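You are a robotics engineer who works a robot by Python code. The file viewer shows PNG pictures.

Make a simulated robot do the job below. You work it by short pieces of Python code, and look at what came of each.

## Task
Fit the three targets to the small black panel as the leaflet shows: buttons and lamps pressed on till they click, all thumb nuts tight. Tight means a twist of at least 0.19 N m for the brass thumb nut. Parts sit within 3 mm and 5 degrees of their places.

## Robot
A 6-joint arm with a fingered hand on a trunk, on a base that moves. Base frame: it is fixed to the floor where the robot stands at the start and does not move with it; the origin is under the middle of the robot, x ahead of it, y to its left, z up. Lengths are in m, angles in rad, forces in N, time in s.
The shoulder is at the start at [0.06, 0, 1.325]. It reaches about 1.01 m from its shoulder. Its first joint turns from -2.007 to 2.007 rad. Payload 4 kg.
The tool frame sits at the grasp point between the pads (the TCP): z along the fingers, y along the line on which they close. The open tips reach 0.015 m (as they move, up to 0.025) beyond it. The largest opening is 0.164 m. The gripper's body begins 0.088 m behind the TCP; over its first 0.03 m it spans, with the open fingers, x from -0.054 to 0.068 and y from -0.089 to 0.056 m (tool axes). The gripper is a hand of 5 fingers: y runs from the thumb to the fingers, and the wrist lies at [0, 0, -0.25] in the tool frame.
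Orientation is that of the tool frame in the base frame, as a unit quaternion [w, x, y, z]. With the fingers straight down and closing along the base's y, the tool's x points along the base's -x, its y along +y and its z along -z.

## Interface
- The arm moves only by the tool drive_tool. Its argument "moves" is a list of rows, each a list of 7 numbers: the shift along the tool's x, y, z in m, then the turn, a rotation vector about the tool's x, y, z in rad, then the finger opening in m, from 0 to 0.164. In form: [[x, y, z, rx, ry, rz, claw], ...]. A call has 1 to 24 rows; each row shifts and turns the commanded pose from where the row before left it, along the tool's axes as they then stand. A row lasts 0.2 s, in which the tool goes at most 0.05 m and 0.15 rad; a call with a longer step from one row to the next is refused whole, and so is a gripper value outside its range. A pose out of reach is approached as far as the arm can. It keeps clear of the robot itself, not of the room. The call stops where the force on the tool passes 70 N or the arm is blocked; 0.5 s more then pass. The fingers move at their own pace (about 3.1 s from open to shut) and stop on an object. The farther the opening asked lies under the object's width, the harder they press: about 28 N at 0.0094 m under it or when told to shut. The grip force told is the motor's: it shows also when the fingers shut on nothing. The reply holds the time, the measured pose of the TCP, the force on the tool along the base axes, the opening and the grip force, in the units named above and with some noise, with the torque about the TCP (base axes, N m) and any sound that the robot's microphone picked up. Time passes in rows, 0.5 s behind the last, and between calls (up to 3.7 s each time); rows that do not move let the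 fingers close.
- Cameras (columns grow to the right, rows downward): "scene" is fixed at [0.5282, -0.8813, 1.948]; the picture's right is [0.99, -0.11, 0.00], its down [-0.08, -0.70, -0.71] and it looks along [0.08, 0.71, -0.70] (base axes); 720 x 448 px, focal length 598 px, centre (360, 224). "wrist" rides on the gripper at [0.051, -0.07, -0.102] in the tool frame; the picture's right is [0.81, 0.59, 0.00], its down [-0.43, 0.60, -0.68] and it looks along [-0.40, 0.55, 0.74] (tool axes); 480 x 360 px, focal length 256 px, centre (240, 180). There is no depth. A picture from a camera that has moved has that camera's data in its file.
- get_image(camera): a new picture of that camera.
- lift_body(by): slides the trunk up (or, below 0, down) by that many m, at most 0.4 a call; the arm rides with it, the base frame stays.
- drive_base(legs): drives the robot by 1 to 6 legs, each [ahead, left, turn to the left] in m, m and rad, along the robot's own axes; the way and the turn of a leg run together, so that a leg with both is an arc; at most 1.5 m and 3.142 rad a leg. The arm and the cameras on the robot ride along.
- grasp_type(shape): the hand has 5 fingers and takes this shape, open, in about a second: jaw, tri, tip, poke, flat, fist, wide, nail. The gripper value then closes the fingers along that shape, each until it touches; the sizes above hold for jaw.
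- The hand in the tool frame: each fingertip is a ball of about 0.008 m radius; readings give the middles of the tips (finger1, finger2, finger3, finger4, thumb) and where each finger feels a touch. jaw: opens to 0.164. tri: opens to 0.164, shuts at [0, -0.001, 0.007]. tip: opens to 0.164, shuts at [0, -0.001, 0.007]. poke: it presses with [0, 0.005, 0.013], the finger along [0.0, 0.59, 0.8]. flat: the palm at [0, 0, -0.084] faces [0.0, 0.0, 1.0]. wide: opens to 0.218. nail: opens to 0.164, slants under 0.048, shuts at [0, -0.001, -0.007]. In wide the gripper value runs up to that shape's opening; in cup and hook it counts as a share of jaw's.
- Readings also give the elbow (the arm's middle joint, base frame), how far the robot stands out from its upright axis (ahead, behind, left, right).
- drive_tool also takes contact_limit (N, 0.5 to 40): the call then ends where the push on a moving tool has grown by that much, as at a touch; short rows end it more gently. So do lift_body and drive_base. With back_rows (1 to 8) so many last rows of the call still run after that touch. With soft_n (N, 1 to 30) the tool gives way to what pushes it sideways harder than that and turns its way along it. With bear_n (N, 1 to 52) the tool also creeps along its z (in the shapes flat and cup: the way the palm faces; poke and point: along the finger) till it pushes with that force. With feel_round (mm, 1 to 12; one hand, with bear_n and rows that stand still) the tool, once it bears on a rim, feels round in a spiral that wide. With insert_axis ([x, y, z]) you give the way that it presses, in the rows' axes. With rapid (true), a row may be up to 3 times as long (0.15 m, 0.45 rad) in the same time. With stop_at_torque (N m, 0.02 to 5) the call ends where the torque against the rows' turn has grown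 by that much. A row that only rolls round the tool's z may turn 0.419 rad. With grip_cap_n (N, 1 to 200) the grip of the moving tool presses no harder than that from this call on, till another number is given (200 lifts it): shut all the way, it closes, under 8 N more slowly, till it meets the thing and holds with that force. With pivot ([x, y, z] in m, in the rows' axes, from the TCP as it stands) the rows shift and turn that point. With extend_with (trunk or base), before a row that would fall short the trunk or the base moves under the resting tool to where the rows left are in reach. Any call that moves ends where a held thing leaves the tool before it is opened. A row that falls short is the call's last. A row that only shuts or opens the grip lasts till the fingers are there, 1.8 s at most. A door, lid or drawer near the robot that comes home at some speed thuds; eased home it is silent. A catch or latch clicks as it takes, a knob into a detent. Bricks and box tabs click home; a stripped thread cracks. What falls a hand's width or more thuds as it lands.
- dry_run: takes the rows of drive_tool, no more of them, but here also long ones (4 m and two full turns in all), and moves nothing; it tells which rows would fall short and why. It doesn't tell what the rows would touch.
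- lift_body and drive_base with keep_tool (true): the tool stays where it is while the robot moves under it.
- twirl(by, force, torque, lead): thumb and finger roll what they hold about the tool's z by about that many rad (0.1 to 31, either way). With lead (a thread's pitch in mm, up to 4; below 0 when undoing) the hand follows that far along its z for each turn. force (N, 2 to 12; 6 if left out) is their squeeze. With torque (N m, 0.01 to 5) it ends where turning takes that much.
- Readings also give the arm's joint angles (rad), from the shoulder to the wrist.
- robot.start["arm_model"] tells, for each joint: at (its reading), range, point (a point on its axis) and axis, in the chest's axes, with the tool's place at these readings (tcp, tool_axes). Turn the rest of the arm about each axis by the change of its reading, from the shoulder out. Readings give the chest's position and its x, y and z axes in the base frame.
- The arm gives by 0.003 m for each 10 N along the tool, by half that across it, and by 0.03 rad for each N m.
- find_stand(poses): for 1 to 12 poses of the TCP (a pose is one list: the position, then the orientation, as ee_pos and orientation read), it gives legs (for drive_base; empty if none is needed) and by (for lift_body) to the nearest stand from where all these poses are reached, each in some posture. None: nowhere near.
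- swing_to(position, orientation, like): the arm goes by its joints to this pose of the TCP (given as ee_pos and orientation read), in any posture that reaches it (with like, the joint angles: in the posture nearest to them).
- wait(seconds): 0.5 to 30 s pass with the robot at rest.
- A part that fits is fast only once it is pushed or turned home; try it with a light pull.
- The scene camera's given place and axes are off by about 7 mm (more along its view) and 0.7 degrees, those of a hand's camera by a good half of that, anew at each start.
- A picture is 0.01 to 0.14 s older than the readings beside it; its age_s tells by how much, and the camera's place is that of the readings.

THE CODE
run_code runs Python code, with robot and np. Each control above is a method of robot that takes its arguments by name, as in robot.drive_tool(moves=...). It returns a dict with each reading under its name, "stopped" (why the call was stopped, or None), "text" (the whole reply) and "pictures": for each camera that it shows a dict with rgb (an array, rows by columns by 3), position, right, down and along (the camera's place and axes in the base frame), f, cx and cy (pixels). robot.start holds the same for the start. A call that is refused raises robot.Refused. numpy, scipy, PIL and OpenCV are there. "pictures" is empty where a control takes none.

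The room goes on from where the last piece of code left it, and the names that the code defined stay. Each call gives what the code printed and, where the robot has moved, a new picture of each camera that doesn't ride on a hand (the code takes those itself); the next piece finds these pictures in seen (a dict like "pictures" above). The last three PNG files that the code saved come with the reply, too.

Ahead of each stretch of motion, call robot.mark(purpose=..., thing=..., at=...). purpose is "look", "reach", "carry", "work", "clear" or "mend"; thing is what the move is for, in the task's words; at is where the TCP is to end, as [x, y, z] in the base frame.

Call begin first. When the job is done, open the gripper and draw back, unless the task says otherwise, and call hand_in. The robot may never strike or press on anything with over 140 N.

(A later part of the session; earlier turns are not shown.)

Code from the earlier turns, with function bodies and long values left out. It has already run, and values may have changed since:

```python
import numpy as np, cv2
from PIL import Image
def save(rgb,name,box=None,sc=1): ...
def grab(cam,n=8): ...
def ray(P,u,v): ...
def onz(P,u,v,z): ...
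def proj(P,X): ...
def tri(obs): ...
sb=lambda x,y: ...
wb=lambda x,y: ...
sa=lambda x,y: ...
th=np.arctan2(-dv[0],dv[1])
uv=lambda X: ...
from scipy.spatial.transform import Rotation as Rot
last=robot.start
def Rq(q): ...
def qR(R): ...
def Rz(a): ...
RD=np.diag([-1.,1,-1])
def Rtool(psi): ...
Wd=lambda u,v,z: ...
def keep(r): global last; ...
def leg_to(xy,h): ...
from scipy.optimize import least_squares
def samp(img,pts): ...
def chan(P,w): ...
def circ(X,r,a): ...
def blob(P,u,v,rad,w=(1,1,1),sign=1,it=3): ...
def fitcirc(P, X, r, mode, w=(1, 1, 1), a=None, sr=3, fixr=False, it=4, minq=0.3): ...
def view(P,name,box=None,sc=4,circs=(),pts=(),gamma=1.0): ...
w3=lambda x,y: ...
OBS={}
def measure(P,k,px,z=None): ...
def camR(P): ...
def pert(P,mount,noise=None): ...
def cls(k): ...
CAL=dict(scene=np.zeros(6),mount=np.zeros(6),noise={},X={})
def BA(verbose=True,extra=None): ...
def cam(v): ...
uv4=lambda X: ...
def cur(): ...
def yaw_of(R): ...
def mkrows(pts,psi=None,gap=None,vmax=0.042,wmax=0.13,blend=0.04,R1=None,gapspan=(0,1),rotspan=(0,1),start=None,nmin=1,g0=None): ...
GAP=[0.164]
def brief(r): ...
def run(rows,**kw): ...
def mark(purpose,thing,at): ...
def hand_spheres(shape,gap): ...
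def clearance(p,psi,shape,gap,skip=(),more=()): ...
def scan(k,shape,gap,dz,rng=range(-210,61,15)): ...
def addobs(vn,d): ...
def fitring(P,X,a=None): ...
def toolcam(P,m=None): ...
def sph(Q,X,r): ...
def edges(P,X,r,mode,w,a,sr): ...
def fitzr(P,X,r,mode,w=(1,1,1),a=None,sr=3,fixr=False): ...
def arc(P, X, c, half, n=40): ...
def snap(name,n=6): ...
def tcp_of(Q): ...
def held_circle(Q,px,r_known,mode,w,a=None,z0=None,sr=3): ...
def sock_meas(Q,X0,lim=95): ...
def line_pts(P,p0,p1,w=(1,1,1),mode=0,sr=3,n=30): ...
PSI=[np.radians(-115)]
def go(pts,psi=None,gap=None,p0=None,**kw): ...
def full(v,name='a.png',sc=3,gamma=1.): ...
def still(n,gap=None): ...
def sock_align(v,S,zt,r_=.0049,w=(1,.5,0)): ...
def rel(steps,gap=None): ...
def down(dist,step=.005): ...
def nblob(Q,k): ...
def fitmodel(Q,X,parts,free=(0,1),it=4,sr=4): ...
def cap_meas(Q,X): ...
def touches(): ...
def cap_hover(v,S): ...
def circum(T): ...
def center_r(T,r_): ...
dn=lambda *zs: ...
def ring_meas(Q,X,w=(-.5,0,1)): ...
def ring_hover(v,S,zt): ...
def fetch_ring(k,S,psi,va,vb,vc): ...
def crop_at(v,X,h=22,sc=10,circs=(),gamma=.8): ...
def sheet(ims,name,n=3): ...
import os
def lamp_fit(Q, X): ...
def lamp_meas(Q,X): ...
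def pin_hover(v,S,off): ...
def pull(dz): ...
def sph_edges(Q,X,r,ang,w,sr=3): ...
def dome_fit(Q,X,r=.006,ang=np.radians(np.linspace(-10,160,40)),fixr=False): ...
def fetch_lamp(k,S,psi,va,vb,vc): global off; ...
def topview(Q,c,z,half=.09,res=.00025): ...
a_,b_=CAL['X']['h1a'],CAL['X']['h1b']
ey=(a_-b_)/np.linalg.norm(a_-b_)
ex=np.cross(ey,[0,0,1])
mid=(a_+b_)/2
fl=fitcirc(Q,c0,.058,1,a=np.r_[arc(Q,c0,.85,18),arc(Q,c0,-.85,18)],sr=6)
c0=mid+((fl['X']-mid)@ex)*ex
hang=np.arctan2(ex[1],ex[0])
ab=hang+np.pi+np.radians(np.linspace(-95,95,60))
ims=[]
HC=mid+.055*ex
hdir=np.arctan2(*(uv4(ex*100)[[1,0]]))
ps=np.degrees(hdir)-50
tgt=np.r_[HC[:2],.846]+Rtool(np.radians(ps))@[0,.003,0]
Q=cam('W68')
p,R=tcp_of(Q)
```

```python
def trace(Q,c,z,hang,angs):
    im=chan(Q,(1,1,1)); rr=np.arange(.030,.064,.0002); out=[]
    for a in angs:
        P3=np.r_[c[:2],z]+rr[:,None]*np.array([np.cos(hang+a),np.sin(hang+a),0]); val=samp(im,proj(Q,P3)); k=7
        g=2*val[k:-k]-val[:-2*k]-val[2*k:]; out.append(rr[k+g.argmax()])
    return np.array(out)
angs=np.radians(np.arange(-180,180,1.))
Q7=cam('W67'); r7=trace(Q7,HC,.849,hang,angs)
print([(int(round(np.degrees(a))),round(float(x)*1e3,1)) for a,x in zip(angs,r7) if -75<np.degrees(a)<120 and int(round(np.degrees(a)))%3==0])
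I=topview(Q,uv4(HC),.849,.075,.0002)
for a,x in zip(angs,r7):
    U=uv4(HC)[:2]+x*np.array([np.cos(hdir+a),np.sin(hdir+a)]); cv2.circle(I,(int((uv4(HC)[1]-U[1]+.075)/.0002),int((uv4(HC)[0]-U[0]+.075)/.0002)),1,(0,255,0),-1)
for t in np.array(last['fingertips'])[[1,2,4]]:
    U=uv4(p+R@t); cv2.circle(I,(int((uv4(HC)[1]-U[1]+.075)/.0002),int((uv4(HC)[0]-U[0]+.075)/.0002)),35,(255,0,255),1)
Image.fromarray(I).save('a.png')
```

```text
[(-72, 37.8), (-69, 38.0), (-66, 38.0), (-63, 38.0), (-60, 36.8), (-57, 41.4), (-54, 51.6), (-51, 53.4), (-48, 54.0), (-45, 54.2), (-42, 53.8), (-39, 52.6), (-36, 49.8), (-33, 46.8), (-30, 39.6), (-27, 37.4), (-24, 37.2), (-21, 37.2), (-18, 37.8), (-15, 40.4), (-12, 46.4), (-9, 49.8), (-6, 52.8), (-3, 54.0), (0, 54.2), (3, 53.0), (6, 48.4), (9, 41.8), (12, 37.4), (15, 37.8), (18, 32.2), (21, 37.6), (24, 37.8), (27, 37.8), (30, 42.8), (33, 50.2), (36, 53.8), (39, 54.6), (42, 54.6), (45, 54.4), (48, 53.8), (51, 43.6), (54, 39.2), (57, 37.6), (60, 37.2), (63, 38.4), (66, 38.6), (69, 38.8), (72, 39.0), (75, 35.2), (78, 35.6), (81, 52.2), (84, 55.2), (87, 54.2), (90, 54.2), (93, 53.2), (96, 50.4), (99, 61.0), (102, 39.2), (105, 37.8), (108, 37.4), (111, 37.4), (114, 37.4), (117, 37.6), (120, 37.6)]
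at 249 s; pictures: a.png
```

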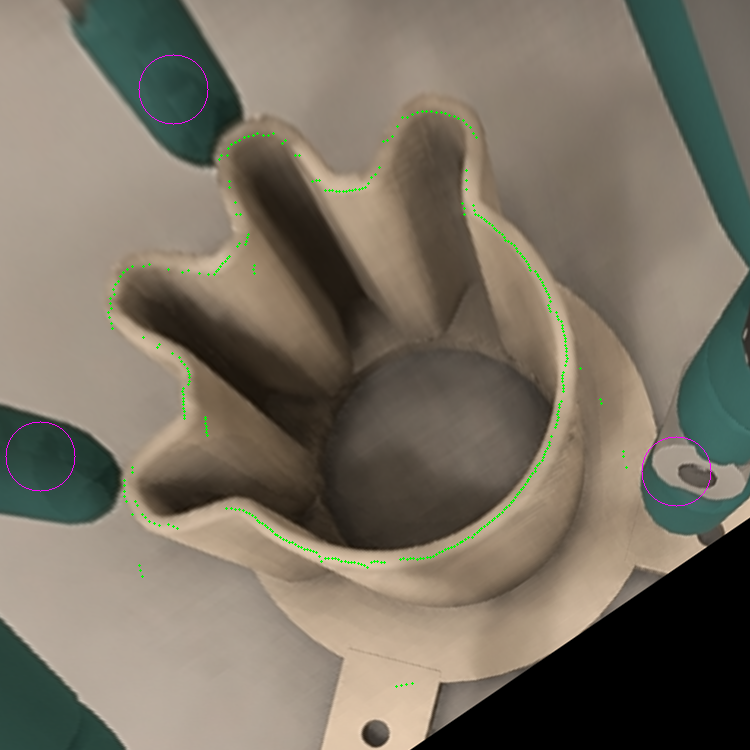

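```python
ps=np.degrees(hdir)-47.5; tgt=np.r_[HC[:2],.8455]+Rtool(np.radians(ps))@[0,.006,0]
rows=mkrows([tgt],psi=np.radians(ps),gap=.118,start=(p,Rtool(PSI[0]))); PSI[0]=np.radians(ps)
r=run(rows+still(4,.06),grip_cap_n=16)
snap('W69'); Q=cam('W69'); p,R=tcp_of(Q); print(uv4(p),uv4(tgt),last['fingertips'])
view(Q,'a.png',None,3,pts=[proj(Q,CAL['X'][k]) for k in('h1a','h1b')])
```

```text
t 250.6 uvz [0.869  0.0083 0.8442] psi -16.8 tilt [-0.  4.] F [0.0, -0.1, 0.7] T [0.01, -0.02, -0.01] gap 0.0827 grip 16.2 q7 -1.054 stop None
   > mean force: [0.29, 0.12, -0.13]
   > touch: [-, [0.0231, 0.0289, 0.005], [-0.0276, 0.0384, 0.0076], -, [0.0003, -0.0455, 0.0071]]
   > joints allow a turn about the tool's z of: [4.014, -1.92]
[0.8688 0.0079 0.8443] [0.8686 0.0086 0.8455] [[0.0995, -0.0317, -0.0005], [0.023, 0.0356, 0.0046], [-0.0298, 0.0429, 0.007], [-0.099, -0.0322, -0.0002], [0.0001, -0.0514, 0.0071]]
at 251 s; pictures: scene, a.png
```

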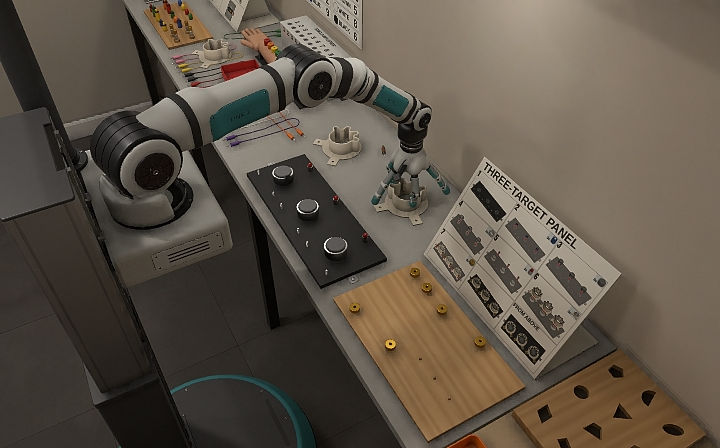

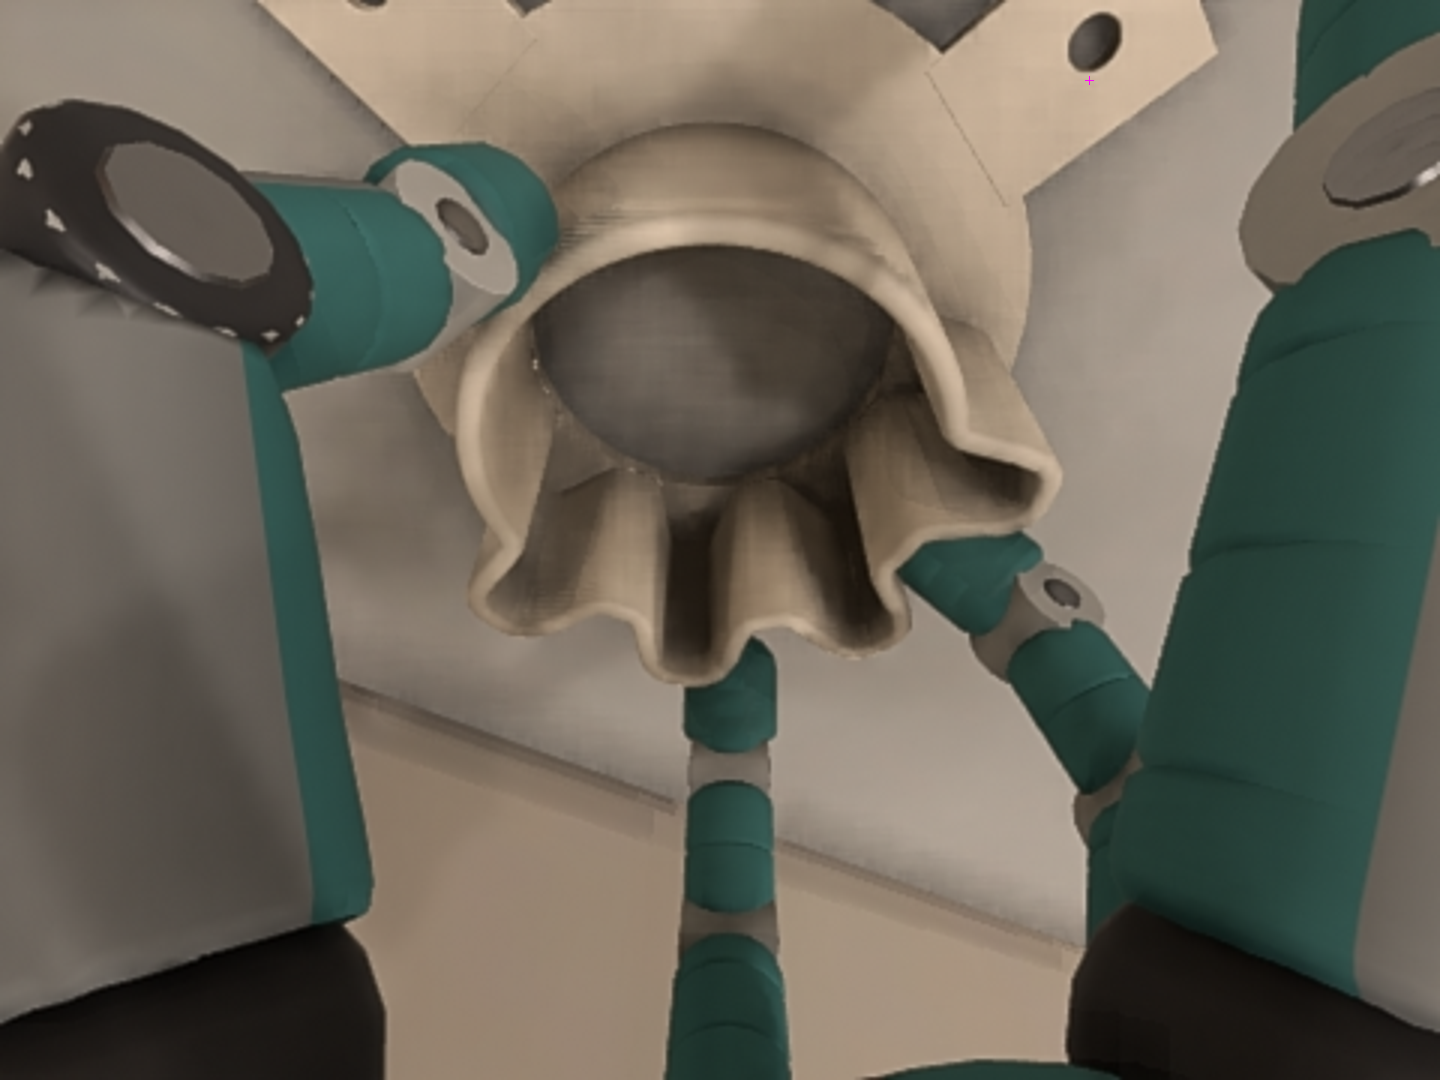

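```python
def seg(a,b,n,mode):
    a=np.array(a,float);b=np.array(b,float); t=(b-a)/np.linalg.norm(b-a); return [(a+(b-a)*s,t,mode) for s in np.linspace(0,1,n)]
def arcm(c,r,a0,a1,n,mode):
    return [(np.array(c,float)+r*np.array([np.cos(a),np.sin(a),0]),np.array([-np.sin(a),np.cos(a),0]),mode) for a in np.radians(np.linspace(a0,a1,n))]
def hmodel(w=.0142,L=.0917,rh=.0036,rf=.061,rr=.0377,zt=.0415):
    M=[]
    for s in(1,-1):
        e=np.array([-1,s,0])/2**.5; n=np.array([-e[1],e[0],0])
        M+=arcm(e*.0778,rh,0,345,24,-1)
        M+=seg(e*.063-n*w,e*(L-.002)-n*w,12,1)+seg(e*(L-.002)+n*w,e*.063+n*w,12,1)+seg(e*L-n*(w-.002),e*L+n*(w-.002),10,1)
    M+=arcm([0,0,0],rf,153,207,16,1)+arcm([0,0,0],rf,85,118,12,1)+arcm([0,0,0],rf,242,275,12,1)
    M+=arcm([0,0,zt],rr,108,295,60,2)
    return M
def fit6(Q,X0,R0,M,free=(0,1,2,3,4,5),sr=(8,5,3,2,1.5),prior=None,mask=None):
    P3=np.array([m[0] for m in M]);T3=np.array([m[1] for m in M]);md=np.array([m[2] for m in M]); im=chan(Q,(1,1,1)); x=np.zeros(6); free=list(free)
    teal=chan(Q,(-1,1,0))
    def pose(x): return X0+x[:3],Rot.from_rotvec(x[3:]).as_matrix()@R0
    for s_ in sr:
        X,Rm=pose(x); p=proj(Q,X+P3@Rm.T); t=proj(Q,X+(P3+T3*1e-4)@Rm.T)-p; 
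        nout=np.cross(T3,[0,0,1.]); n=np.stack([t[:,1],-t[:,0]],1); n/=np.linalg.norm(n,axis=1)[:,None]
        n*=np.sign(((proj(Q,X+(P3+nout*1e-4)@Rm.T)-p)*n).sum(1))[:,None]
        s=np.arange(-s_,s_+.01,.1); pts=p[:,None]+n[:,None]*s[None,:,None]; nn=n[:,None]
        wpx=.0016*Q['f']/((X+P3@Rm.T-Q['position'])@Q['along'])
        g1=(samp(im,pts-nn*.6)-samp(im,pts+nn*.6))*np.where(md==2,0,md)[:,None]
        ga=samp(im,pts-nn*(wpx-.6)[:,None,None])-samp(im,pts-nn*(wpx+.6)[:,None,None]); gb=samp(im,pts+nn*(wpx-.6)[:,None,None])-samp(im,pts+nn*(wpx+.6)[:,None,None])
        g=np.where((md==2)[:,None],ga+gb,g1); j=g.argmax(1); e=p+n*s[j][:,None]
        ok=(j>0)&(j<len(s)-1)&(g.max(1)>12)&(p[:,0]>2)&(p[:,1]>1.5)&(p[:,0]<478)&(p[:,1]<358)&(samp(teal,pts).max(1)<8)
        if mask is not None: ok&=mask(p)
        def res(y):
            xx=x.copy(); xx[free]=y; X,Rm=pose(xx); r_=((proj(Q,X+P3@Rm.T)-e)*n).sum(1)[ok]
            return np.r_[r_,(xx/np.array(prior)*.3)] if prior is not None else r_
        o=least_squares(res,x[free],loss='cauchy',f_scale=max(.4,s_/4),x_scale=1e-3); x[free]=o.x
    X,Rm=pose(x); return X,Rm,float(np.median(np.abs(o.fun))),int(ok.sum()),proj(Q,X+P3@Rm.T),e[ok]
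def showpts(Q,name,pp,ee=(),box=None,sc=3,gamma=1.):
    I=view(Q,name,box,sc,gamma=gamma); b0=np.array(box[:2]) if box else np.zeros(2)
    for q in pp: cv2.circle(I,tuple(np.round((q-b0)*sc*4).astype(int).tolist()),5,(0,255,0),-1,cv2.LINE_AA,2)
    for q in ee: cv2.circle(I,tuple(np.round((q-b0)*sc*4).astype(int).tolist()),4,(255,0,0),-1,cv2.LINE_AA,2)
    Image.fromarray(I).save(name)
HM=hmodel()
def hinfo(X,Rm): return uv4(X),'yaw',round(np.degrees(np.arctan2(Rm[1,0],Rm[0,0])-th),2),'tilt',(Rm[:2,2]*1e3).round(0)
for v in('W67','W68'):
    o=fit6(cam(v),HC,Rz(hang),HM); print(v,*hinfo(*o[:2]),o[2:4])
o=fit6(Q,HC,Rz(hang+.05),HM,free=(0,1,5),sr=(12,8,5,3)); o=fit6(Q,o[0],o[1],HM,sr=(4,3,2,1.5)); print('W69',*hinfo(*o[:2]),o[2:4])
showpts(Q,'a.png',o[4],o[5],(80,0,420,240),4)
HT=(R.T@(o[0]-p),R.T@o[1]); print(HT[0].round(4))
```

```text
W67 [0.8674 0.0027 0.8071] yaw 30.71 tilt [-15.  -4.] (0.1089693070253058, 216)
W68 [0.868  0.0026 0.8081] yaw 31.0 tilt [-5. -5.] (0.2485986603222047, 150)
W69 [0.8637 0.0015 0.8071] yaw 32.54 tilt [-3.  4.] (0.21120042133435313, 126)
[ 0.0031 -0.0078  0.0372]
at 251 s; pictures: a.png
```

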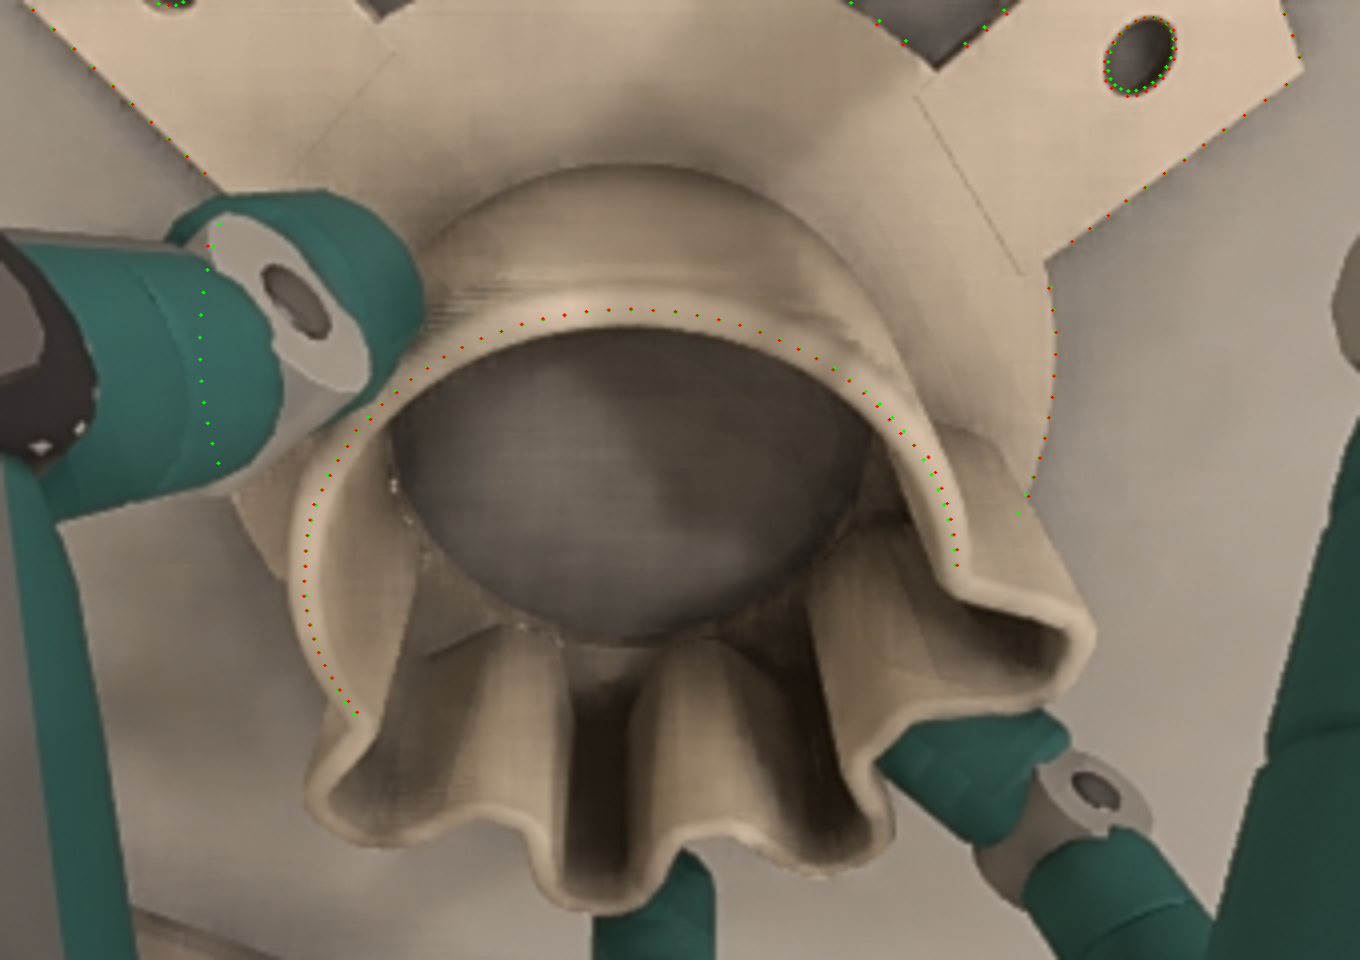

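```python
def hous_target(S,HT,zf):
    # tool yaw and position that put the housing, unturned, over S with its flange at zf
    Rr=RD@HT[1]; rel_yaw=np.arctan2(Rr[1,0],Rr[0,0]); psi=-rel_yaw
    return np.r_[S[:2],zf]-Rtool(psi)@HT[0],psi
S=CAL['X']['C']; T,psi=hous_target(S,HT,.853); print(uv4(T),np.degrees(psi))
mark('carry','target housing',T-[0,0,.032])
go([p+[0,0,.08],T+[0,0,.035],T+[0,0,.014]],psi=np.degrees(psi),p0=p,blend=.035,vmax=.036,rotspan=(.15,.9),tail=dn(.006,.005,.003))
snap('W70'); Q=cam('W70'); p,R=tcp_of(Q); print(uv4(p))
o=fit6(Q,p+R@HT[0],R@HT[1],HM,sr=(5,3,2,1.5)); print(*hinfo(*o[:2]),o[2:4]); HT=(R.T@(o[0]-p),R.T@o[1]); print(HT[0].round(4))
view(Q,'a.png',None,3,circs=[(np.r_[S[:2],.842],.03),(np.r_[S[:2],.8468],.0235)]+[(np.r_[(S+Wd(-.055,s*.055,0))[:2],.834],.003) for s in(1,-1)])
```

```text
[0.6043 0.2511 0.8902] -49.27234588805081
t 254.5 uvz [0.606  0.2515 0.8907] psi -49.4 tilt [2. 1.] F [-0.9, -0.4, -1.2] T [0.05, -0.01, 0.0] gap 0.0827 grip 16.0 q7 0.065 stop None
   > touch: [-, [0.0271, 0.0303, 0.0063], [-0.0294, 0.0372, 0.007], -, [0.0008, -0.0474, 0.0063]]
   > joints allow a turn about the tool's z of: [2.967, -2.967]
[0.6054 0.2509 0.8909]
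[0.5978 0.2476 0.8535] yaw -0.58 tilt [-10.   8.] (0.2527927575263329, 120)
[ 0.0024 -0.008   0.0373]
at 255 s; pictures: scene, a.png
```

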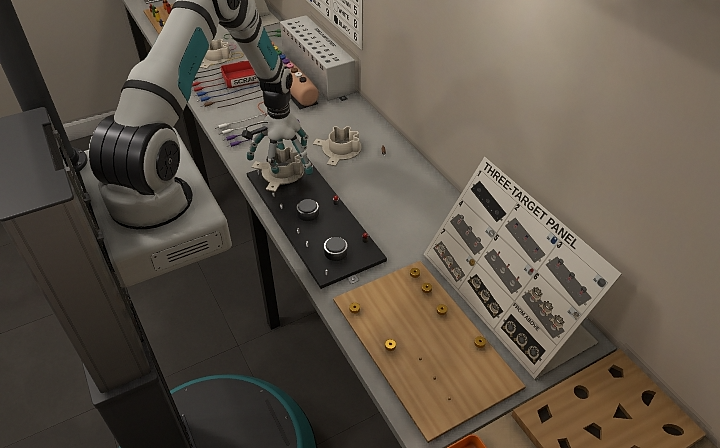

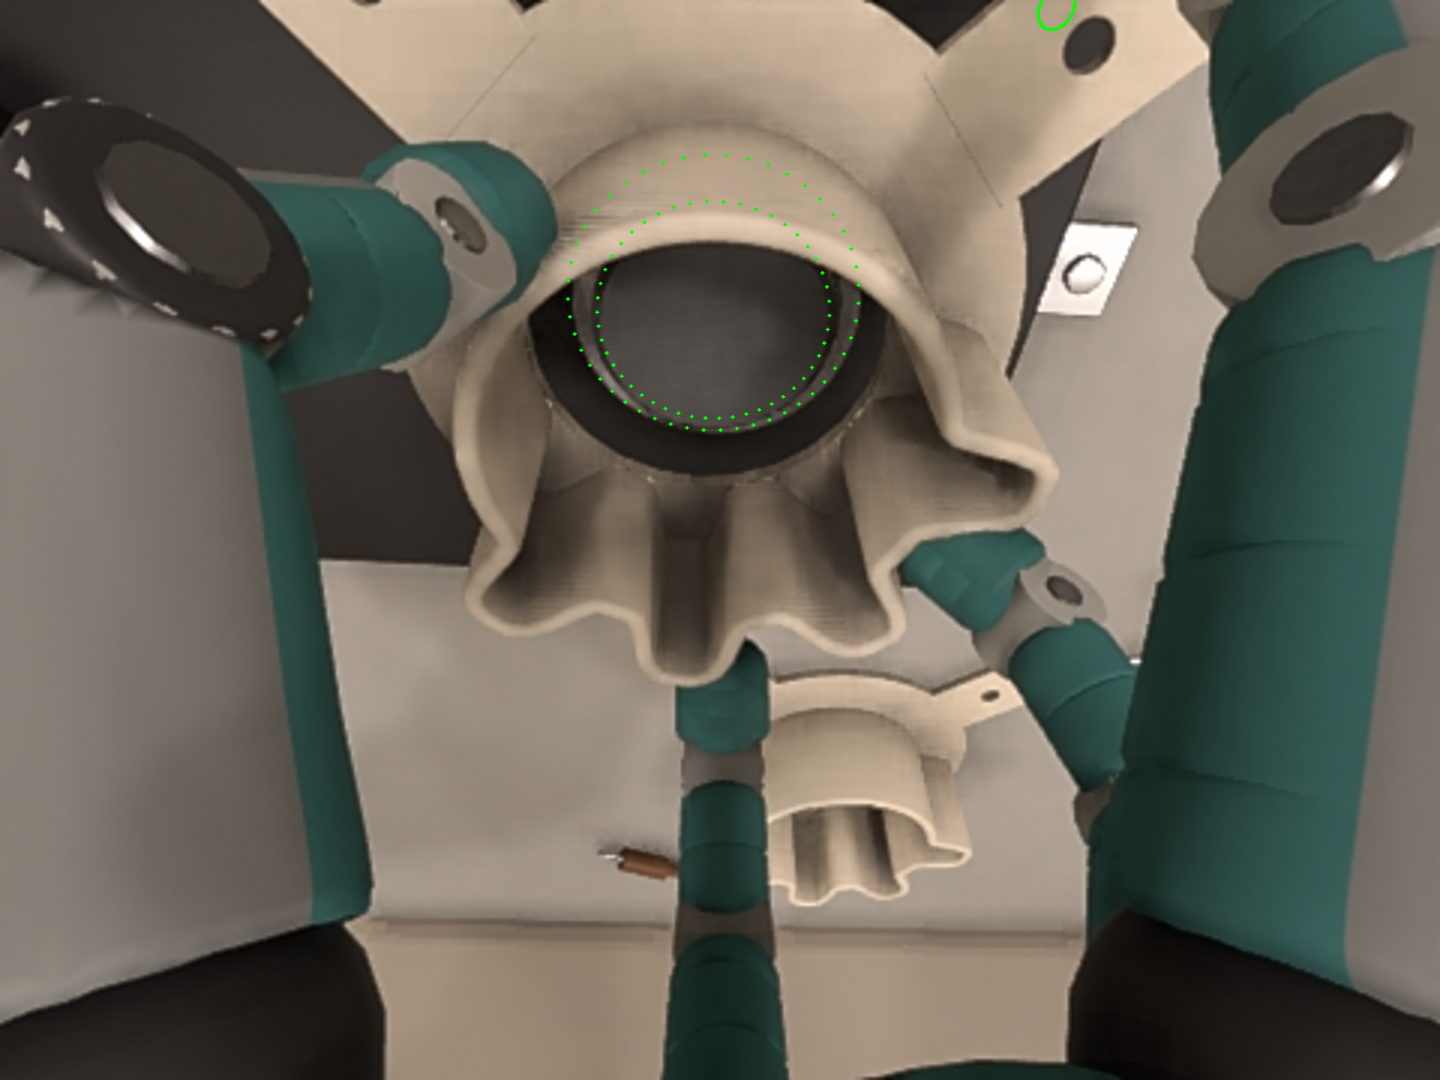

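```python
def ring_under(Q,S):
    X=np.r_[S[:2],.8423]; o=fitcirc(Q,X,.0298,1,a=np.r_[arc(Q,X,np.pi*.62,28),arc(Q,X,-np.pi*.62,28)],sr=3,fixr=True); print('ring',uv4(o['X']),round(o['rms'],2)); return o['X']
def relrot(steps,turns,gap=None):
    rows=[]; g=GAP[0] if gap is None else gap
    for s,t in zip(steps,turns):
        rows.append([*map(float,Rtool(PSI[0]).T@np.array(s,float)),0.,0.,float(-t),float(g)]); PSI[0]+=t
    return rows
def hous_corr(Q,S,o,p):
    Xr=ring_under(Q,S); dy=-(np.arctan2(o[1][1,0],o[1][0,0])-th); 
    d=Xr-(p+Rz(dy)@(o[0]-p)); d[2]=0; print('d',uv4(d),'dyaw',np.degrees(dy)); return d,dy,Xr
e=line_pts(Q,w3(330,561),w3(460,565)); U=np.array([uv4(onz(Q,*q,.8178)) for q in e]); print('edge',np.polyfit(U[:,1],U[:,0],1),U[:,0].mean())
d,dy,Xr=hous_corr(Q,S,o,p)
dz=o[0][2]-.8400
r=run(relrot([d*.6+[0,0,-.002],d*.4+[0,0,-.004],[0,0,-(dz-.006)*.6],[0,0,-(dz-.006)*.4]],[dy*.6,dy*.4,0,0]),contact_limit=4)
snap('W71'); Q=cam('W71'); p,R=tcp_of(Q); print(uv4(p))
o=fit6(Q,p+R@HT[0],R@HT[1],HM,sr=(5,3,2,1.5)); print(*hinfo(*o[:2]),o[2:4])
d,dy,Xr=hous_corr(Q,S,o,p)
view(Q,'a.png',(100,0,400,180),5,gamma=.8,circs=[(Xr,.0298)]+[(np.r_[(Xr+Wd(-.055,s*.055,0))[:2],.834],.002) for s in(1,-1)])
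```

```text
edge [-1.61604733e-04  7.00348343e-01] 0.7003233333333334
ring [0.5973 0.2491 0.8423] 0.1
d [-0.0006  0.0016  0.    ] dyaw 0.5783847292537845
t 255.7 uvz [0.6059 0.2532 0.8761] psi -48.9 tilt [0. 2.] F [1.3, -0.1, -1.4] T [-0.01, 0.01, -0.04] gap 0.0827 grip 15.8 q7 0.061 stop None
   > touch: [-, [0.027, 0.0295, 0.006], [-0.0295, 0.0378, 0.0072], -, [-0.0003, -0.0473, 0.0072]]
   > joints allow a turn about the tool's z of: [2.967, -2.967]
[0.6047 0.253  0.8762]
[0.597  0.2496 0.8389] yaw -0.09 tilt [-8.  9.] (0.2624459012719917, 117)
ring [0.5975 0.249  0.8423] 0.09
d [ 0.0005 -0.0006  0.    ] dyaw 0.09357277251854283
at 256 s; pictures: scene, a.png
```

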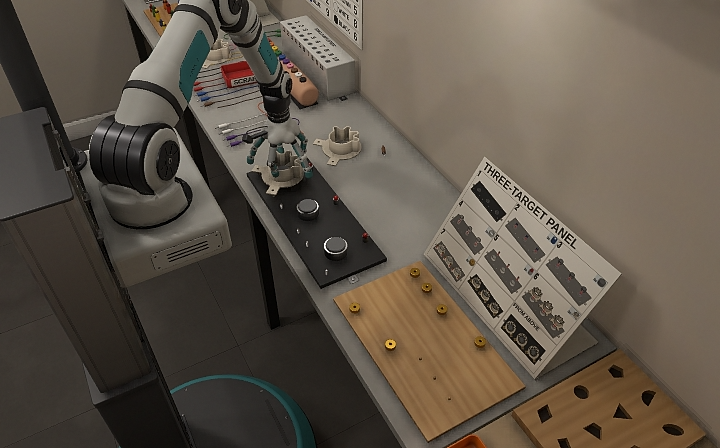

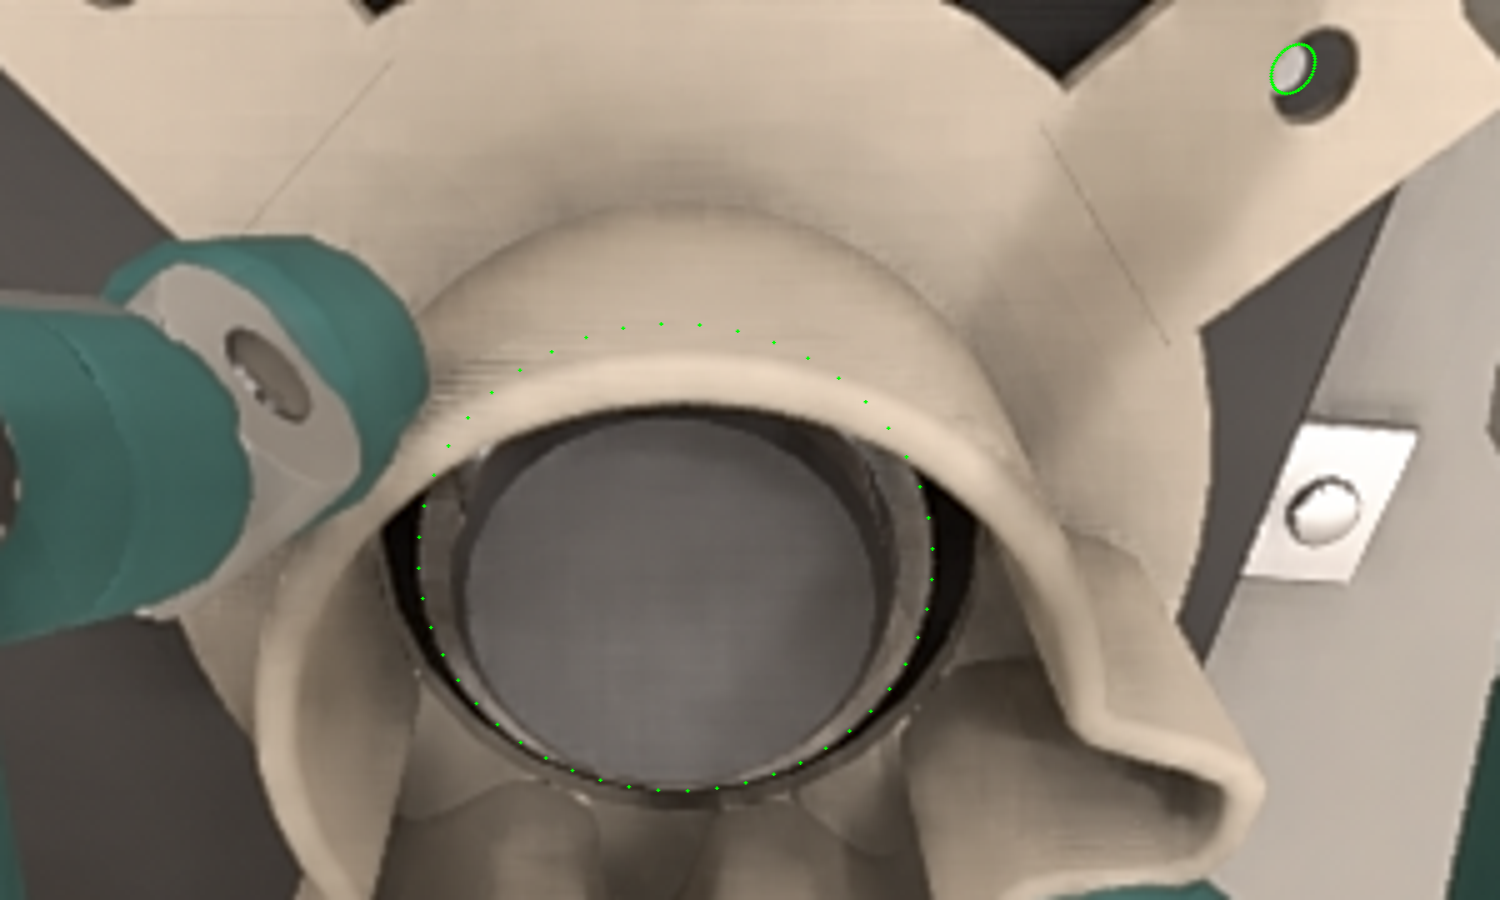

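```python
mark('work','target housing',p+[0,0,-.018])
r=run(rel([Wd(.0002,-.0009,-.001)]+down(o[0][2]-.001-.8165,.004)),contact_limit=6)
snap('W72'); Q=cam('W72'); p,R=tcp_of(Q); print(uv4(p))
o=fit6(Q,p+R@HT[0],R@HT[1],HM,sr=(5,3,2,1.5)); print(*hinfo(*o[:2]),o[2:4])
view(Q,'a.png',(100,0,400,180),5,gamma=.8)
```

```text
t 257.8 uvz [0.6061 0.2528 0.8588] psi -48.9 tilt [-3.  5.] F [-0.7, 0.1, -0.3] T [0.07, 0.1, -0.01] gap 0.0822 grip 16.3 q7 0.052 stop stopped in row 7: the force on the tool changed by as much as was asked; the commanded pose now lies on the row's line, as far along as the tool got
   > touch: [-, [0.0273, 0.0291, 0.0066], [-0.0288, 0.0369, 0.0065], -, [-0.0002, -0.0467, 0.0068]]
   > joints allow a turn about the tool's z of: [2.967, -2.967]
   > stopped in row 7: the force on the tool changed by as much as was asked; the commanded pose now lies on the row's line, as far along as the tool got
[0.6061 0.2521 0.8592]
[0.5984 0.2492 0.8217] yaw 0.27 tilt [-4. -8.] (0.20261864213147385, 113)
at 258 s; pictures: scene, a.png
```

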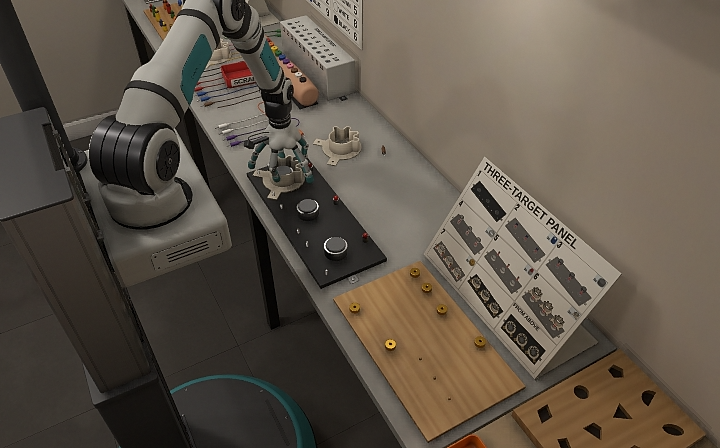

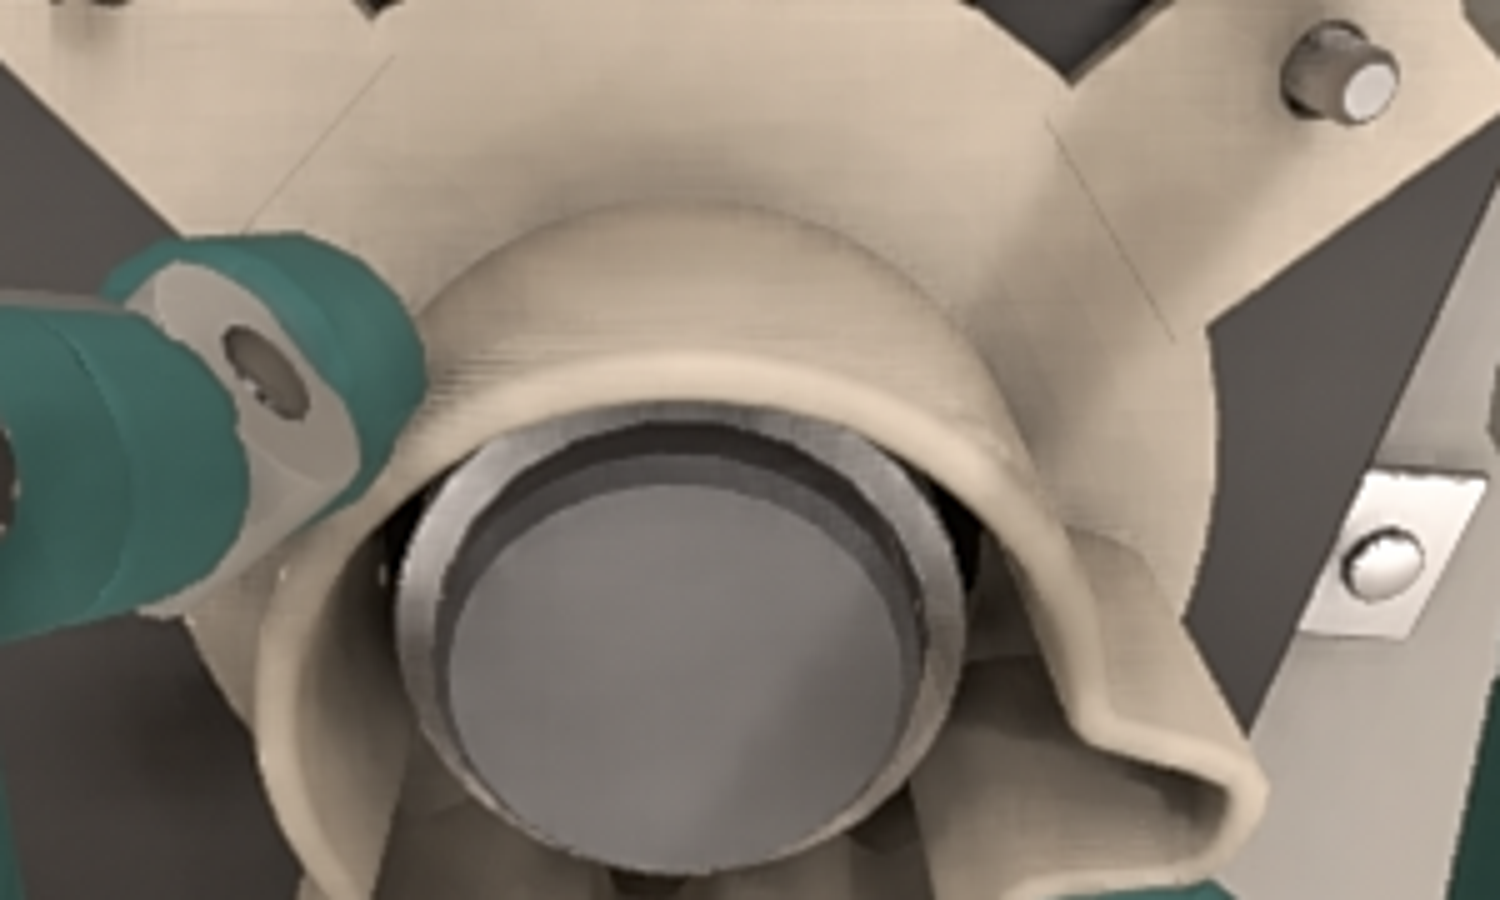

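```python
print('far skirting',uv4(onz(cam('S0'),100,134,0)),uv4(onz(cam('S0'),75,138,0)))
a_,b_=CAL['X']['h2a'],CAL['X']['h2b']; ey=(a_-b_)/np.linalg.norm(a_-b_); ex=np.cross(ey,[0,0,1]); HC=(a_+b_)/2+.055*ex; hang=np.arctan2(ex[1],ex[0]); print(uv4(HC),np.degrees(hang-th))
mark('clear','target housing',p+[0,0,.03]); run(still(1,.112))
snap('W73'); Q=cam('W73'); p,R=tcp_of(Q)
o=fit6(Q,o[0],o[1],HM,sr=(5,3,2,1.5)); print(*hinfo(*o[:2]),o[2:4])
mark('reach','target housing',HC+[0,0,.04])
go([p+[0,0,.06],Wd(.735,.285,.925)],psi=np.degrees(hang-th)-48.5,gap=.118,p0=p,blend=.04,vmax=.035,gapspan=(0,.01))
r=keep(robot.drive_base(legs=[[0,.19,0]],keep_tool=True)); brief(r); print(r['robot x, y, heading'],uv4(np.r_[r['robot x, y, heading'][:2],0]))
snap('W74'); Q=cam('W74'); p,R=tcp_of(Q)
o=fit6(Q,HC,Rz(hang),HM,free=(0,1,5),sr=(8,5,3,2,1.5)); print(*hinfo(*o[:2]),o[2:4])
showpts(Q,'a.png',o[4],o[5])
```

```text
far skirting [0.2018 1.9921 0.    ] [0.0758 2.0203 0.    ]
[0.822  0.3143 0.8076] -3.1479099102291372
t 259.4 uvz [0.6058 0.2525 0.8583] psi -48.9 tilt [-2.  2.] F [-0.3, 1.4, 0.5] T [0.01, 0.02, 0.0] gap 0.1131 grip 0.0 q7 0.058 stop None
   > mean force: [-0.12, -0.12, 0.21]
   > joints allow a turn about the tool's z of: [2.967, -2.967]
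[0.5971 0.2488 0.8219] yaw 0.5 tilt [-1.  1.] (0.3124310196581536, 113)
t 261.4 uvz [0.7335 0.284  0.9239] psi -51.5 tilt [-0. -2.] F [0.6, 1.3, 0.6] T [-0.03, 0.02, -0.04] gap 0.118 grip 0.1 q7 0.009 stop None
   > joints allow a turn about the tool's z of: [2.967, -2.967]
t 265.8 uvz [0.7337 0.2807 0.9238] psi -51.9 tilt [-0. -2.] F [-1.2, -0.2, -0.9] T [0.0, 0.0, 0.03] gap 0.118 grip 0.0 q7 -0.243 stop None
[0.1134, 0.0926, 0.39] [0.1406 0.0408 0.    ]
[0.8228 0.3136 0.8076] yaw -3.43 tilt [0. 0.] (0.19974780596177574, 215)
at 266 s; pictures: scene, a.png
```

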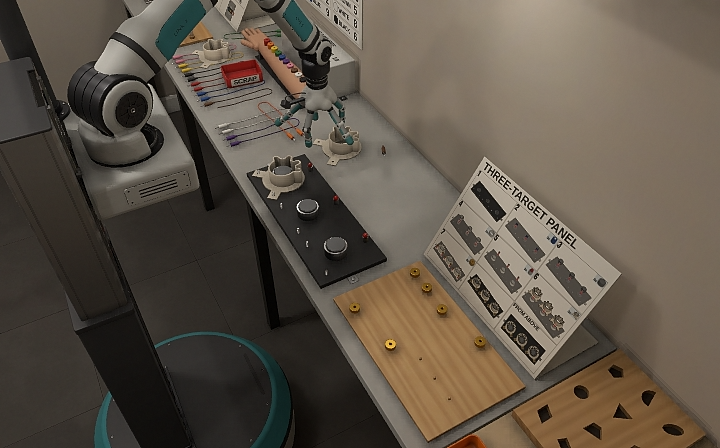

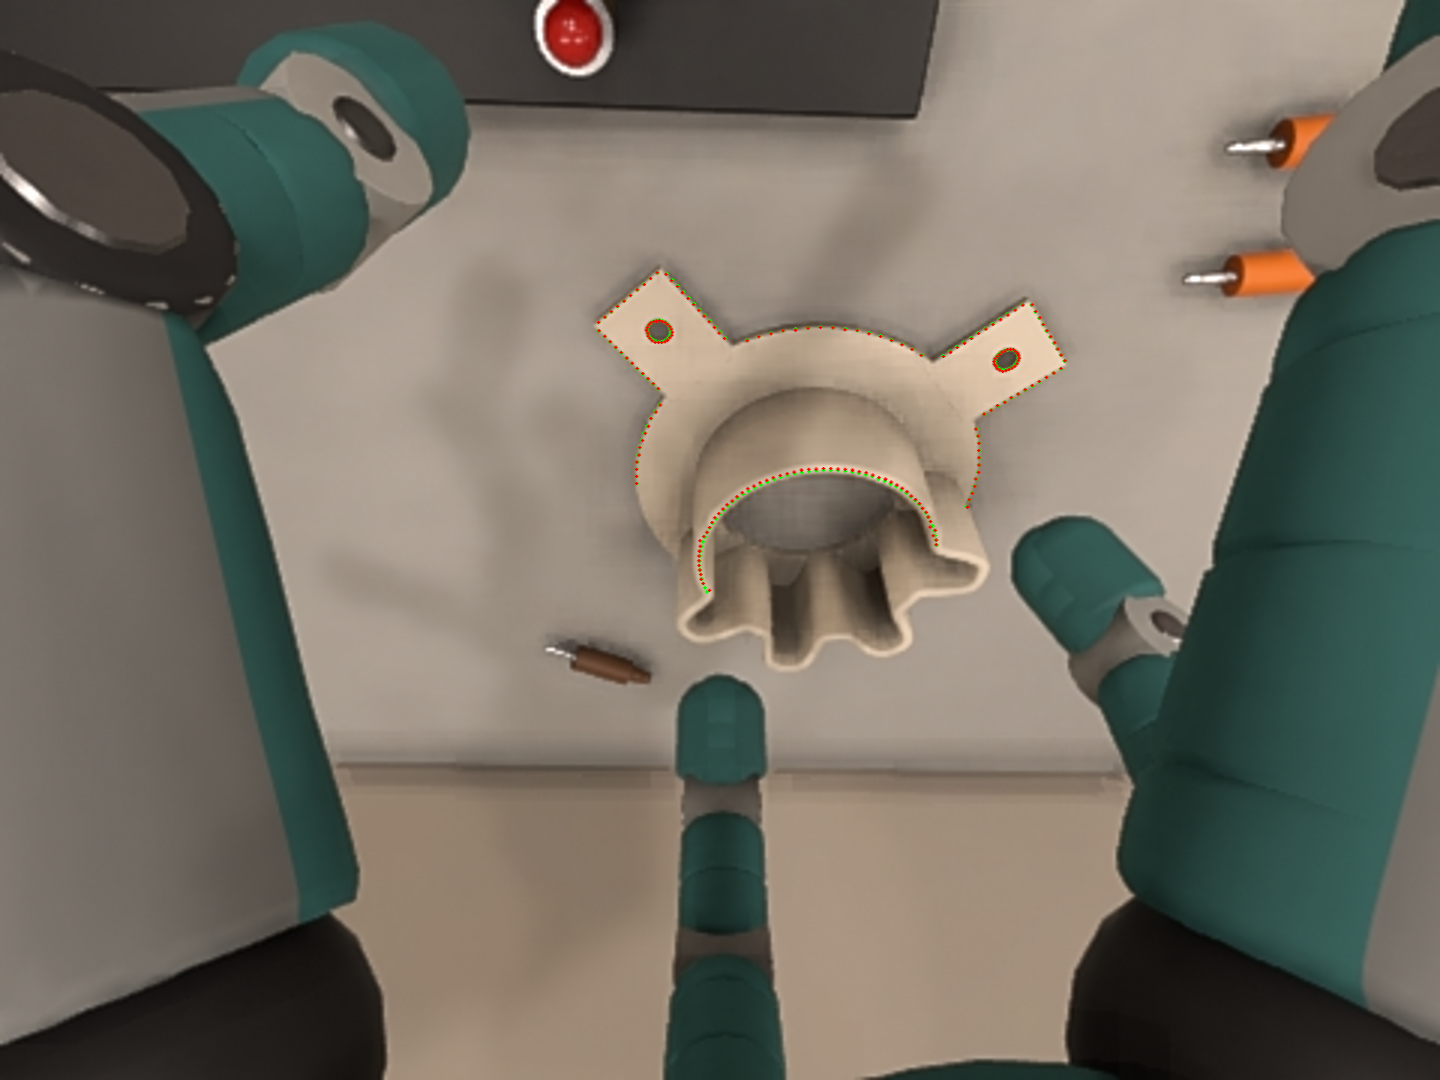

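```python
PSI[0]=np.radians(-51.9)
def grip_hous(o,p,v):
    global HT
    ps=np.degrees(np.arctan2(o[1][1,0],o[1][0,0])-th)-48.7
    tgt=np.r_[o[0][:2],o[0][2]+.038]-Rtool(np.radians(ps))@[.0018,-.007,0]
    mark('reach','target housing',tgt)
    go([tgt+[0,0,.055],tgt+[0,0,.012]],psi=ps,p0=p,vmax=.03,rotspan=(0,.7),blend=.035,tail=dn(.006,.004,.002)+still(4,.06),grip_cap_n=16)
    snap(v); Q=cam(v); p,R=tcp_of(Q); print(uv4(p),uv4(tgt))
    o=fit6(Q,o[0],o[1],HM,free=(0,1,5),sr=(12,8,5,3)); o=fit6(Q,o[0],o[1],HM,sr=(4,3,2,1.5)); print(*hinfo(*o[:2]),o[2:4])
    HT=(R.T@(o[0]-p),R.T@o[1]); print(HT[0].round(4)); showpts(Q,'b.png',o[4],o[5],(80,0,420,240),3)
    return o,p
o,p=grip_hous(o,p,'W75')
```

```text
t 270.0 uvz [0.8316 0.3169 0.8445] psi -51.9 tilt [ 1. -2.] F [0.8, 0.5, 0.2] T [-0.04, 0.0, -0.02] gap 0.0828 grip 15.8 q7 -0.251 stop None
   > mean force: [0.04, 0.06, 0.24]
   > touch: [-, [0.0229, 0.0299, 0.0065], [-0.0275, 0.0368, 0.0074], -, [-0.0001, -0.0469, 0.0064]]
   > joints allow a turn about the tool's z of: [3.142, -2.618]
[0.8307 0.317  0.8448] [0.8294 0.3165 0.8456]
[0.8217 0.3159 0.807 ] yaw -2.95 tilt [2. 2.] (0.26484935838672585, 120)
[ 0.0048 -0.0077  0.0378]
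at 270 s; pictures: scene, b.png
```

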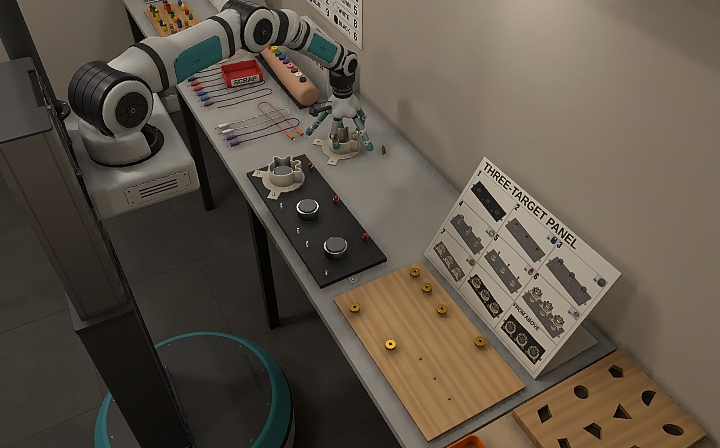

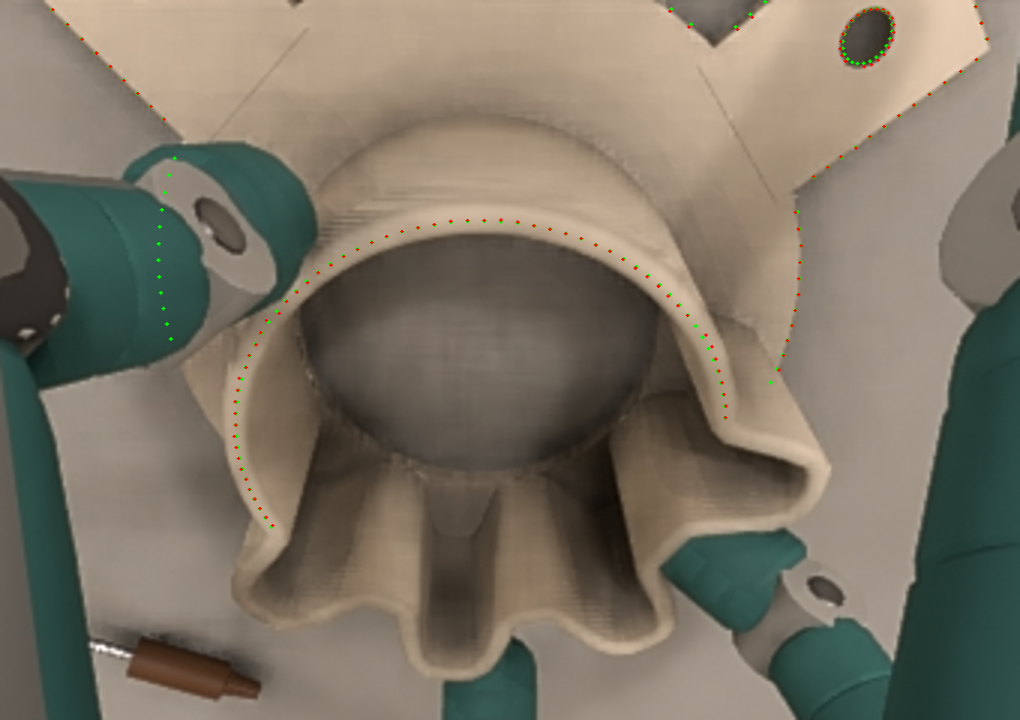

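```python
def hous_hover(v,S,name='a.png'):
    global HT
    snap(v); Q=cam(v); p,R=tcp_of(Q); print(uv4(p))
    o=fit6(Q,p+R@HT[0],R@HT[1],HM,sr=(5,3,2,1.5)); print(*hinfo(*o[:2]),o[2:4]); HT=(R.T@(o[0]-p),R.T@o[1])
    d,dy,Xr=hous_corr(Q,S,o,p)
    view(Q,name,(100,0,400,180),5,gamma=.8,circs=[(Xr,.0298)]+[(np.r_[(Xr+Wd(-.055,s*.055,0))[:2],.834],.002) for s in(1,-1)])
    return o,p,d,dy
S=CAL['X']['B']; T,psi=hous_target(S,HT,.854); print(uv4(T),np.degrees(psi))
mark('carry','target housing',T-[0,0,.032])
go([p+[0,0,.09],T+[0,0,.04],T+[0,0,.014]],psi=np.degrees(psi),p0=p,blend=.03,vmax=.036,rotspan=(.15,.9),tail=dn(.006,.005,.003))
o,p,d,dy=hous_hover('W76',S,'b.png')
assert np.linalg.norm(d)<.006 and abs(dy)<.04
dz=o[0][2]-.8400
r=run(relrot([d*.6+[0,0,-.002],d*.4+[0,0,-.004],[0,0,-(dz-.006)*.6],[0,0,-(dz-.006)*.4]],[dy*.6,dy*.4,0,0]),contact_limit=4)
o,p,d,dy=hous_hover('W77',S)
```

```text
[0.6052 0.0845 0.8918] -48.92439166246205
t 273.9 uvz [0.6044 0.0847 0.891 ] psi -49.1 tilt [-1. -4.] F [-0.4, -0.2, -0.7] T [0.04, -0.04, 0.01] gap 0.0828 grip 15.7 q7 -0.588 stop None
   > touch: [-, [0.0237, 0.0283, 0.0064], [-0.0292, 0.0363, 0.0072], -, [0.0002, -0.0475, 0.0053]]
   > joints allow a turn about the tool's z of: [3.665, -2.443]
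[0.6043 0.0845 0.8918]
[0.5953 0.0822 0.854 ] yaw -0.85 tilt [-2.  5.] (0.2057264711632153, 118)
ring [0.597  0.0835 0.8423] 0.1
d [0.0016 0.0014 0.    ] dyaw 0.8474878397820086
t 275.1 uvz [0.6061 0.0859 0.8786] psi -48.0 tilt [0. 0.] F [-1.1, 0.2, -1.3] T [0.02, -0.03, 0.0] gap 0.0825 grip 15.7 q7 -0.621 stop None
   > touch: [-, [0.0249, 0.0293, 0.0059], [-0.0289, 0.036, 0.007], -, [-0.0004, -0.0472, 0.0063]]
   > joints allow a turn about the tool's z of: [3.665, -2.443]
[0.6052 0.0856 0.8791]
[0.5965 0.0832 0.841 ] yaw 0.42 tilt [-9.  6.] (0.19464331508667557, 121)
ring [0.5983 0.0839 0.8423] 0.1
d [0.0019 0.0006 0.    ] dyaw -0.42226255280173197
at 275 s; pictures: scene, b.png, a.png
```

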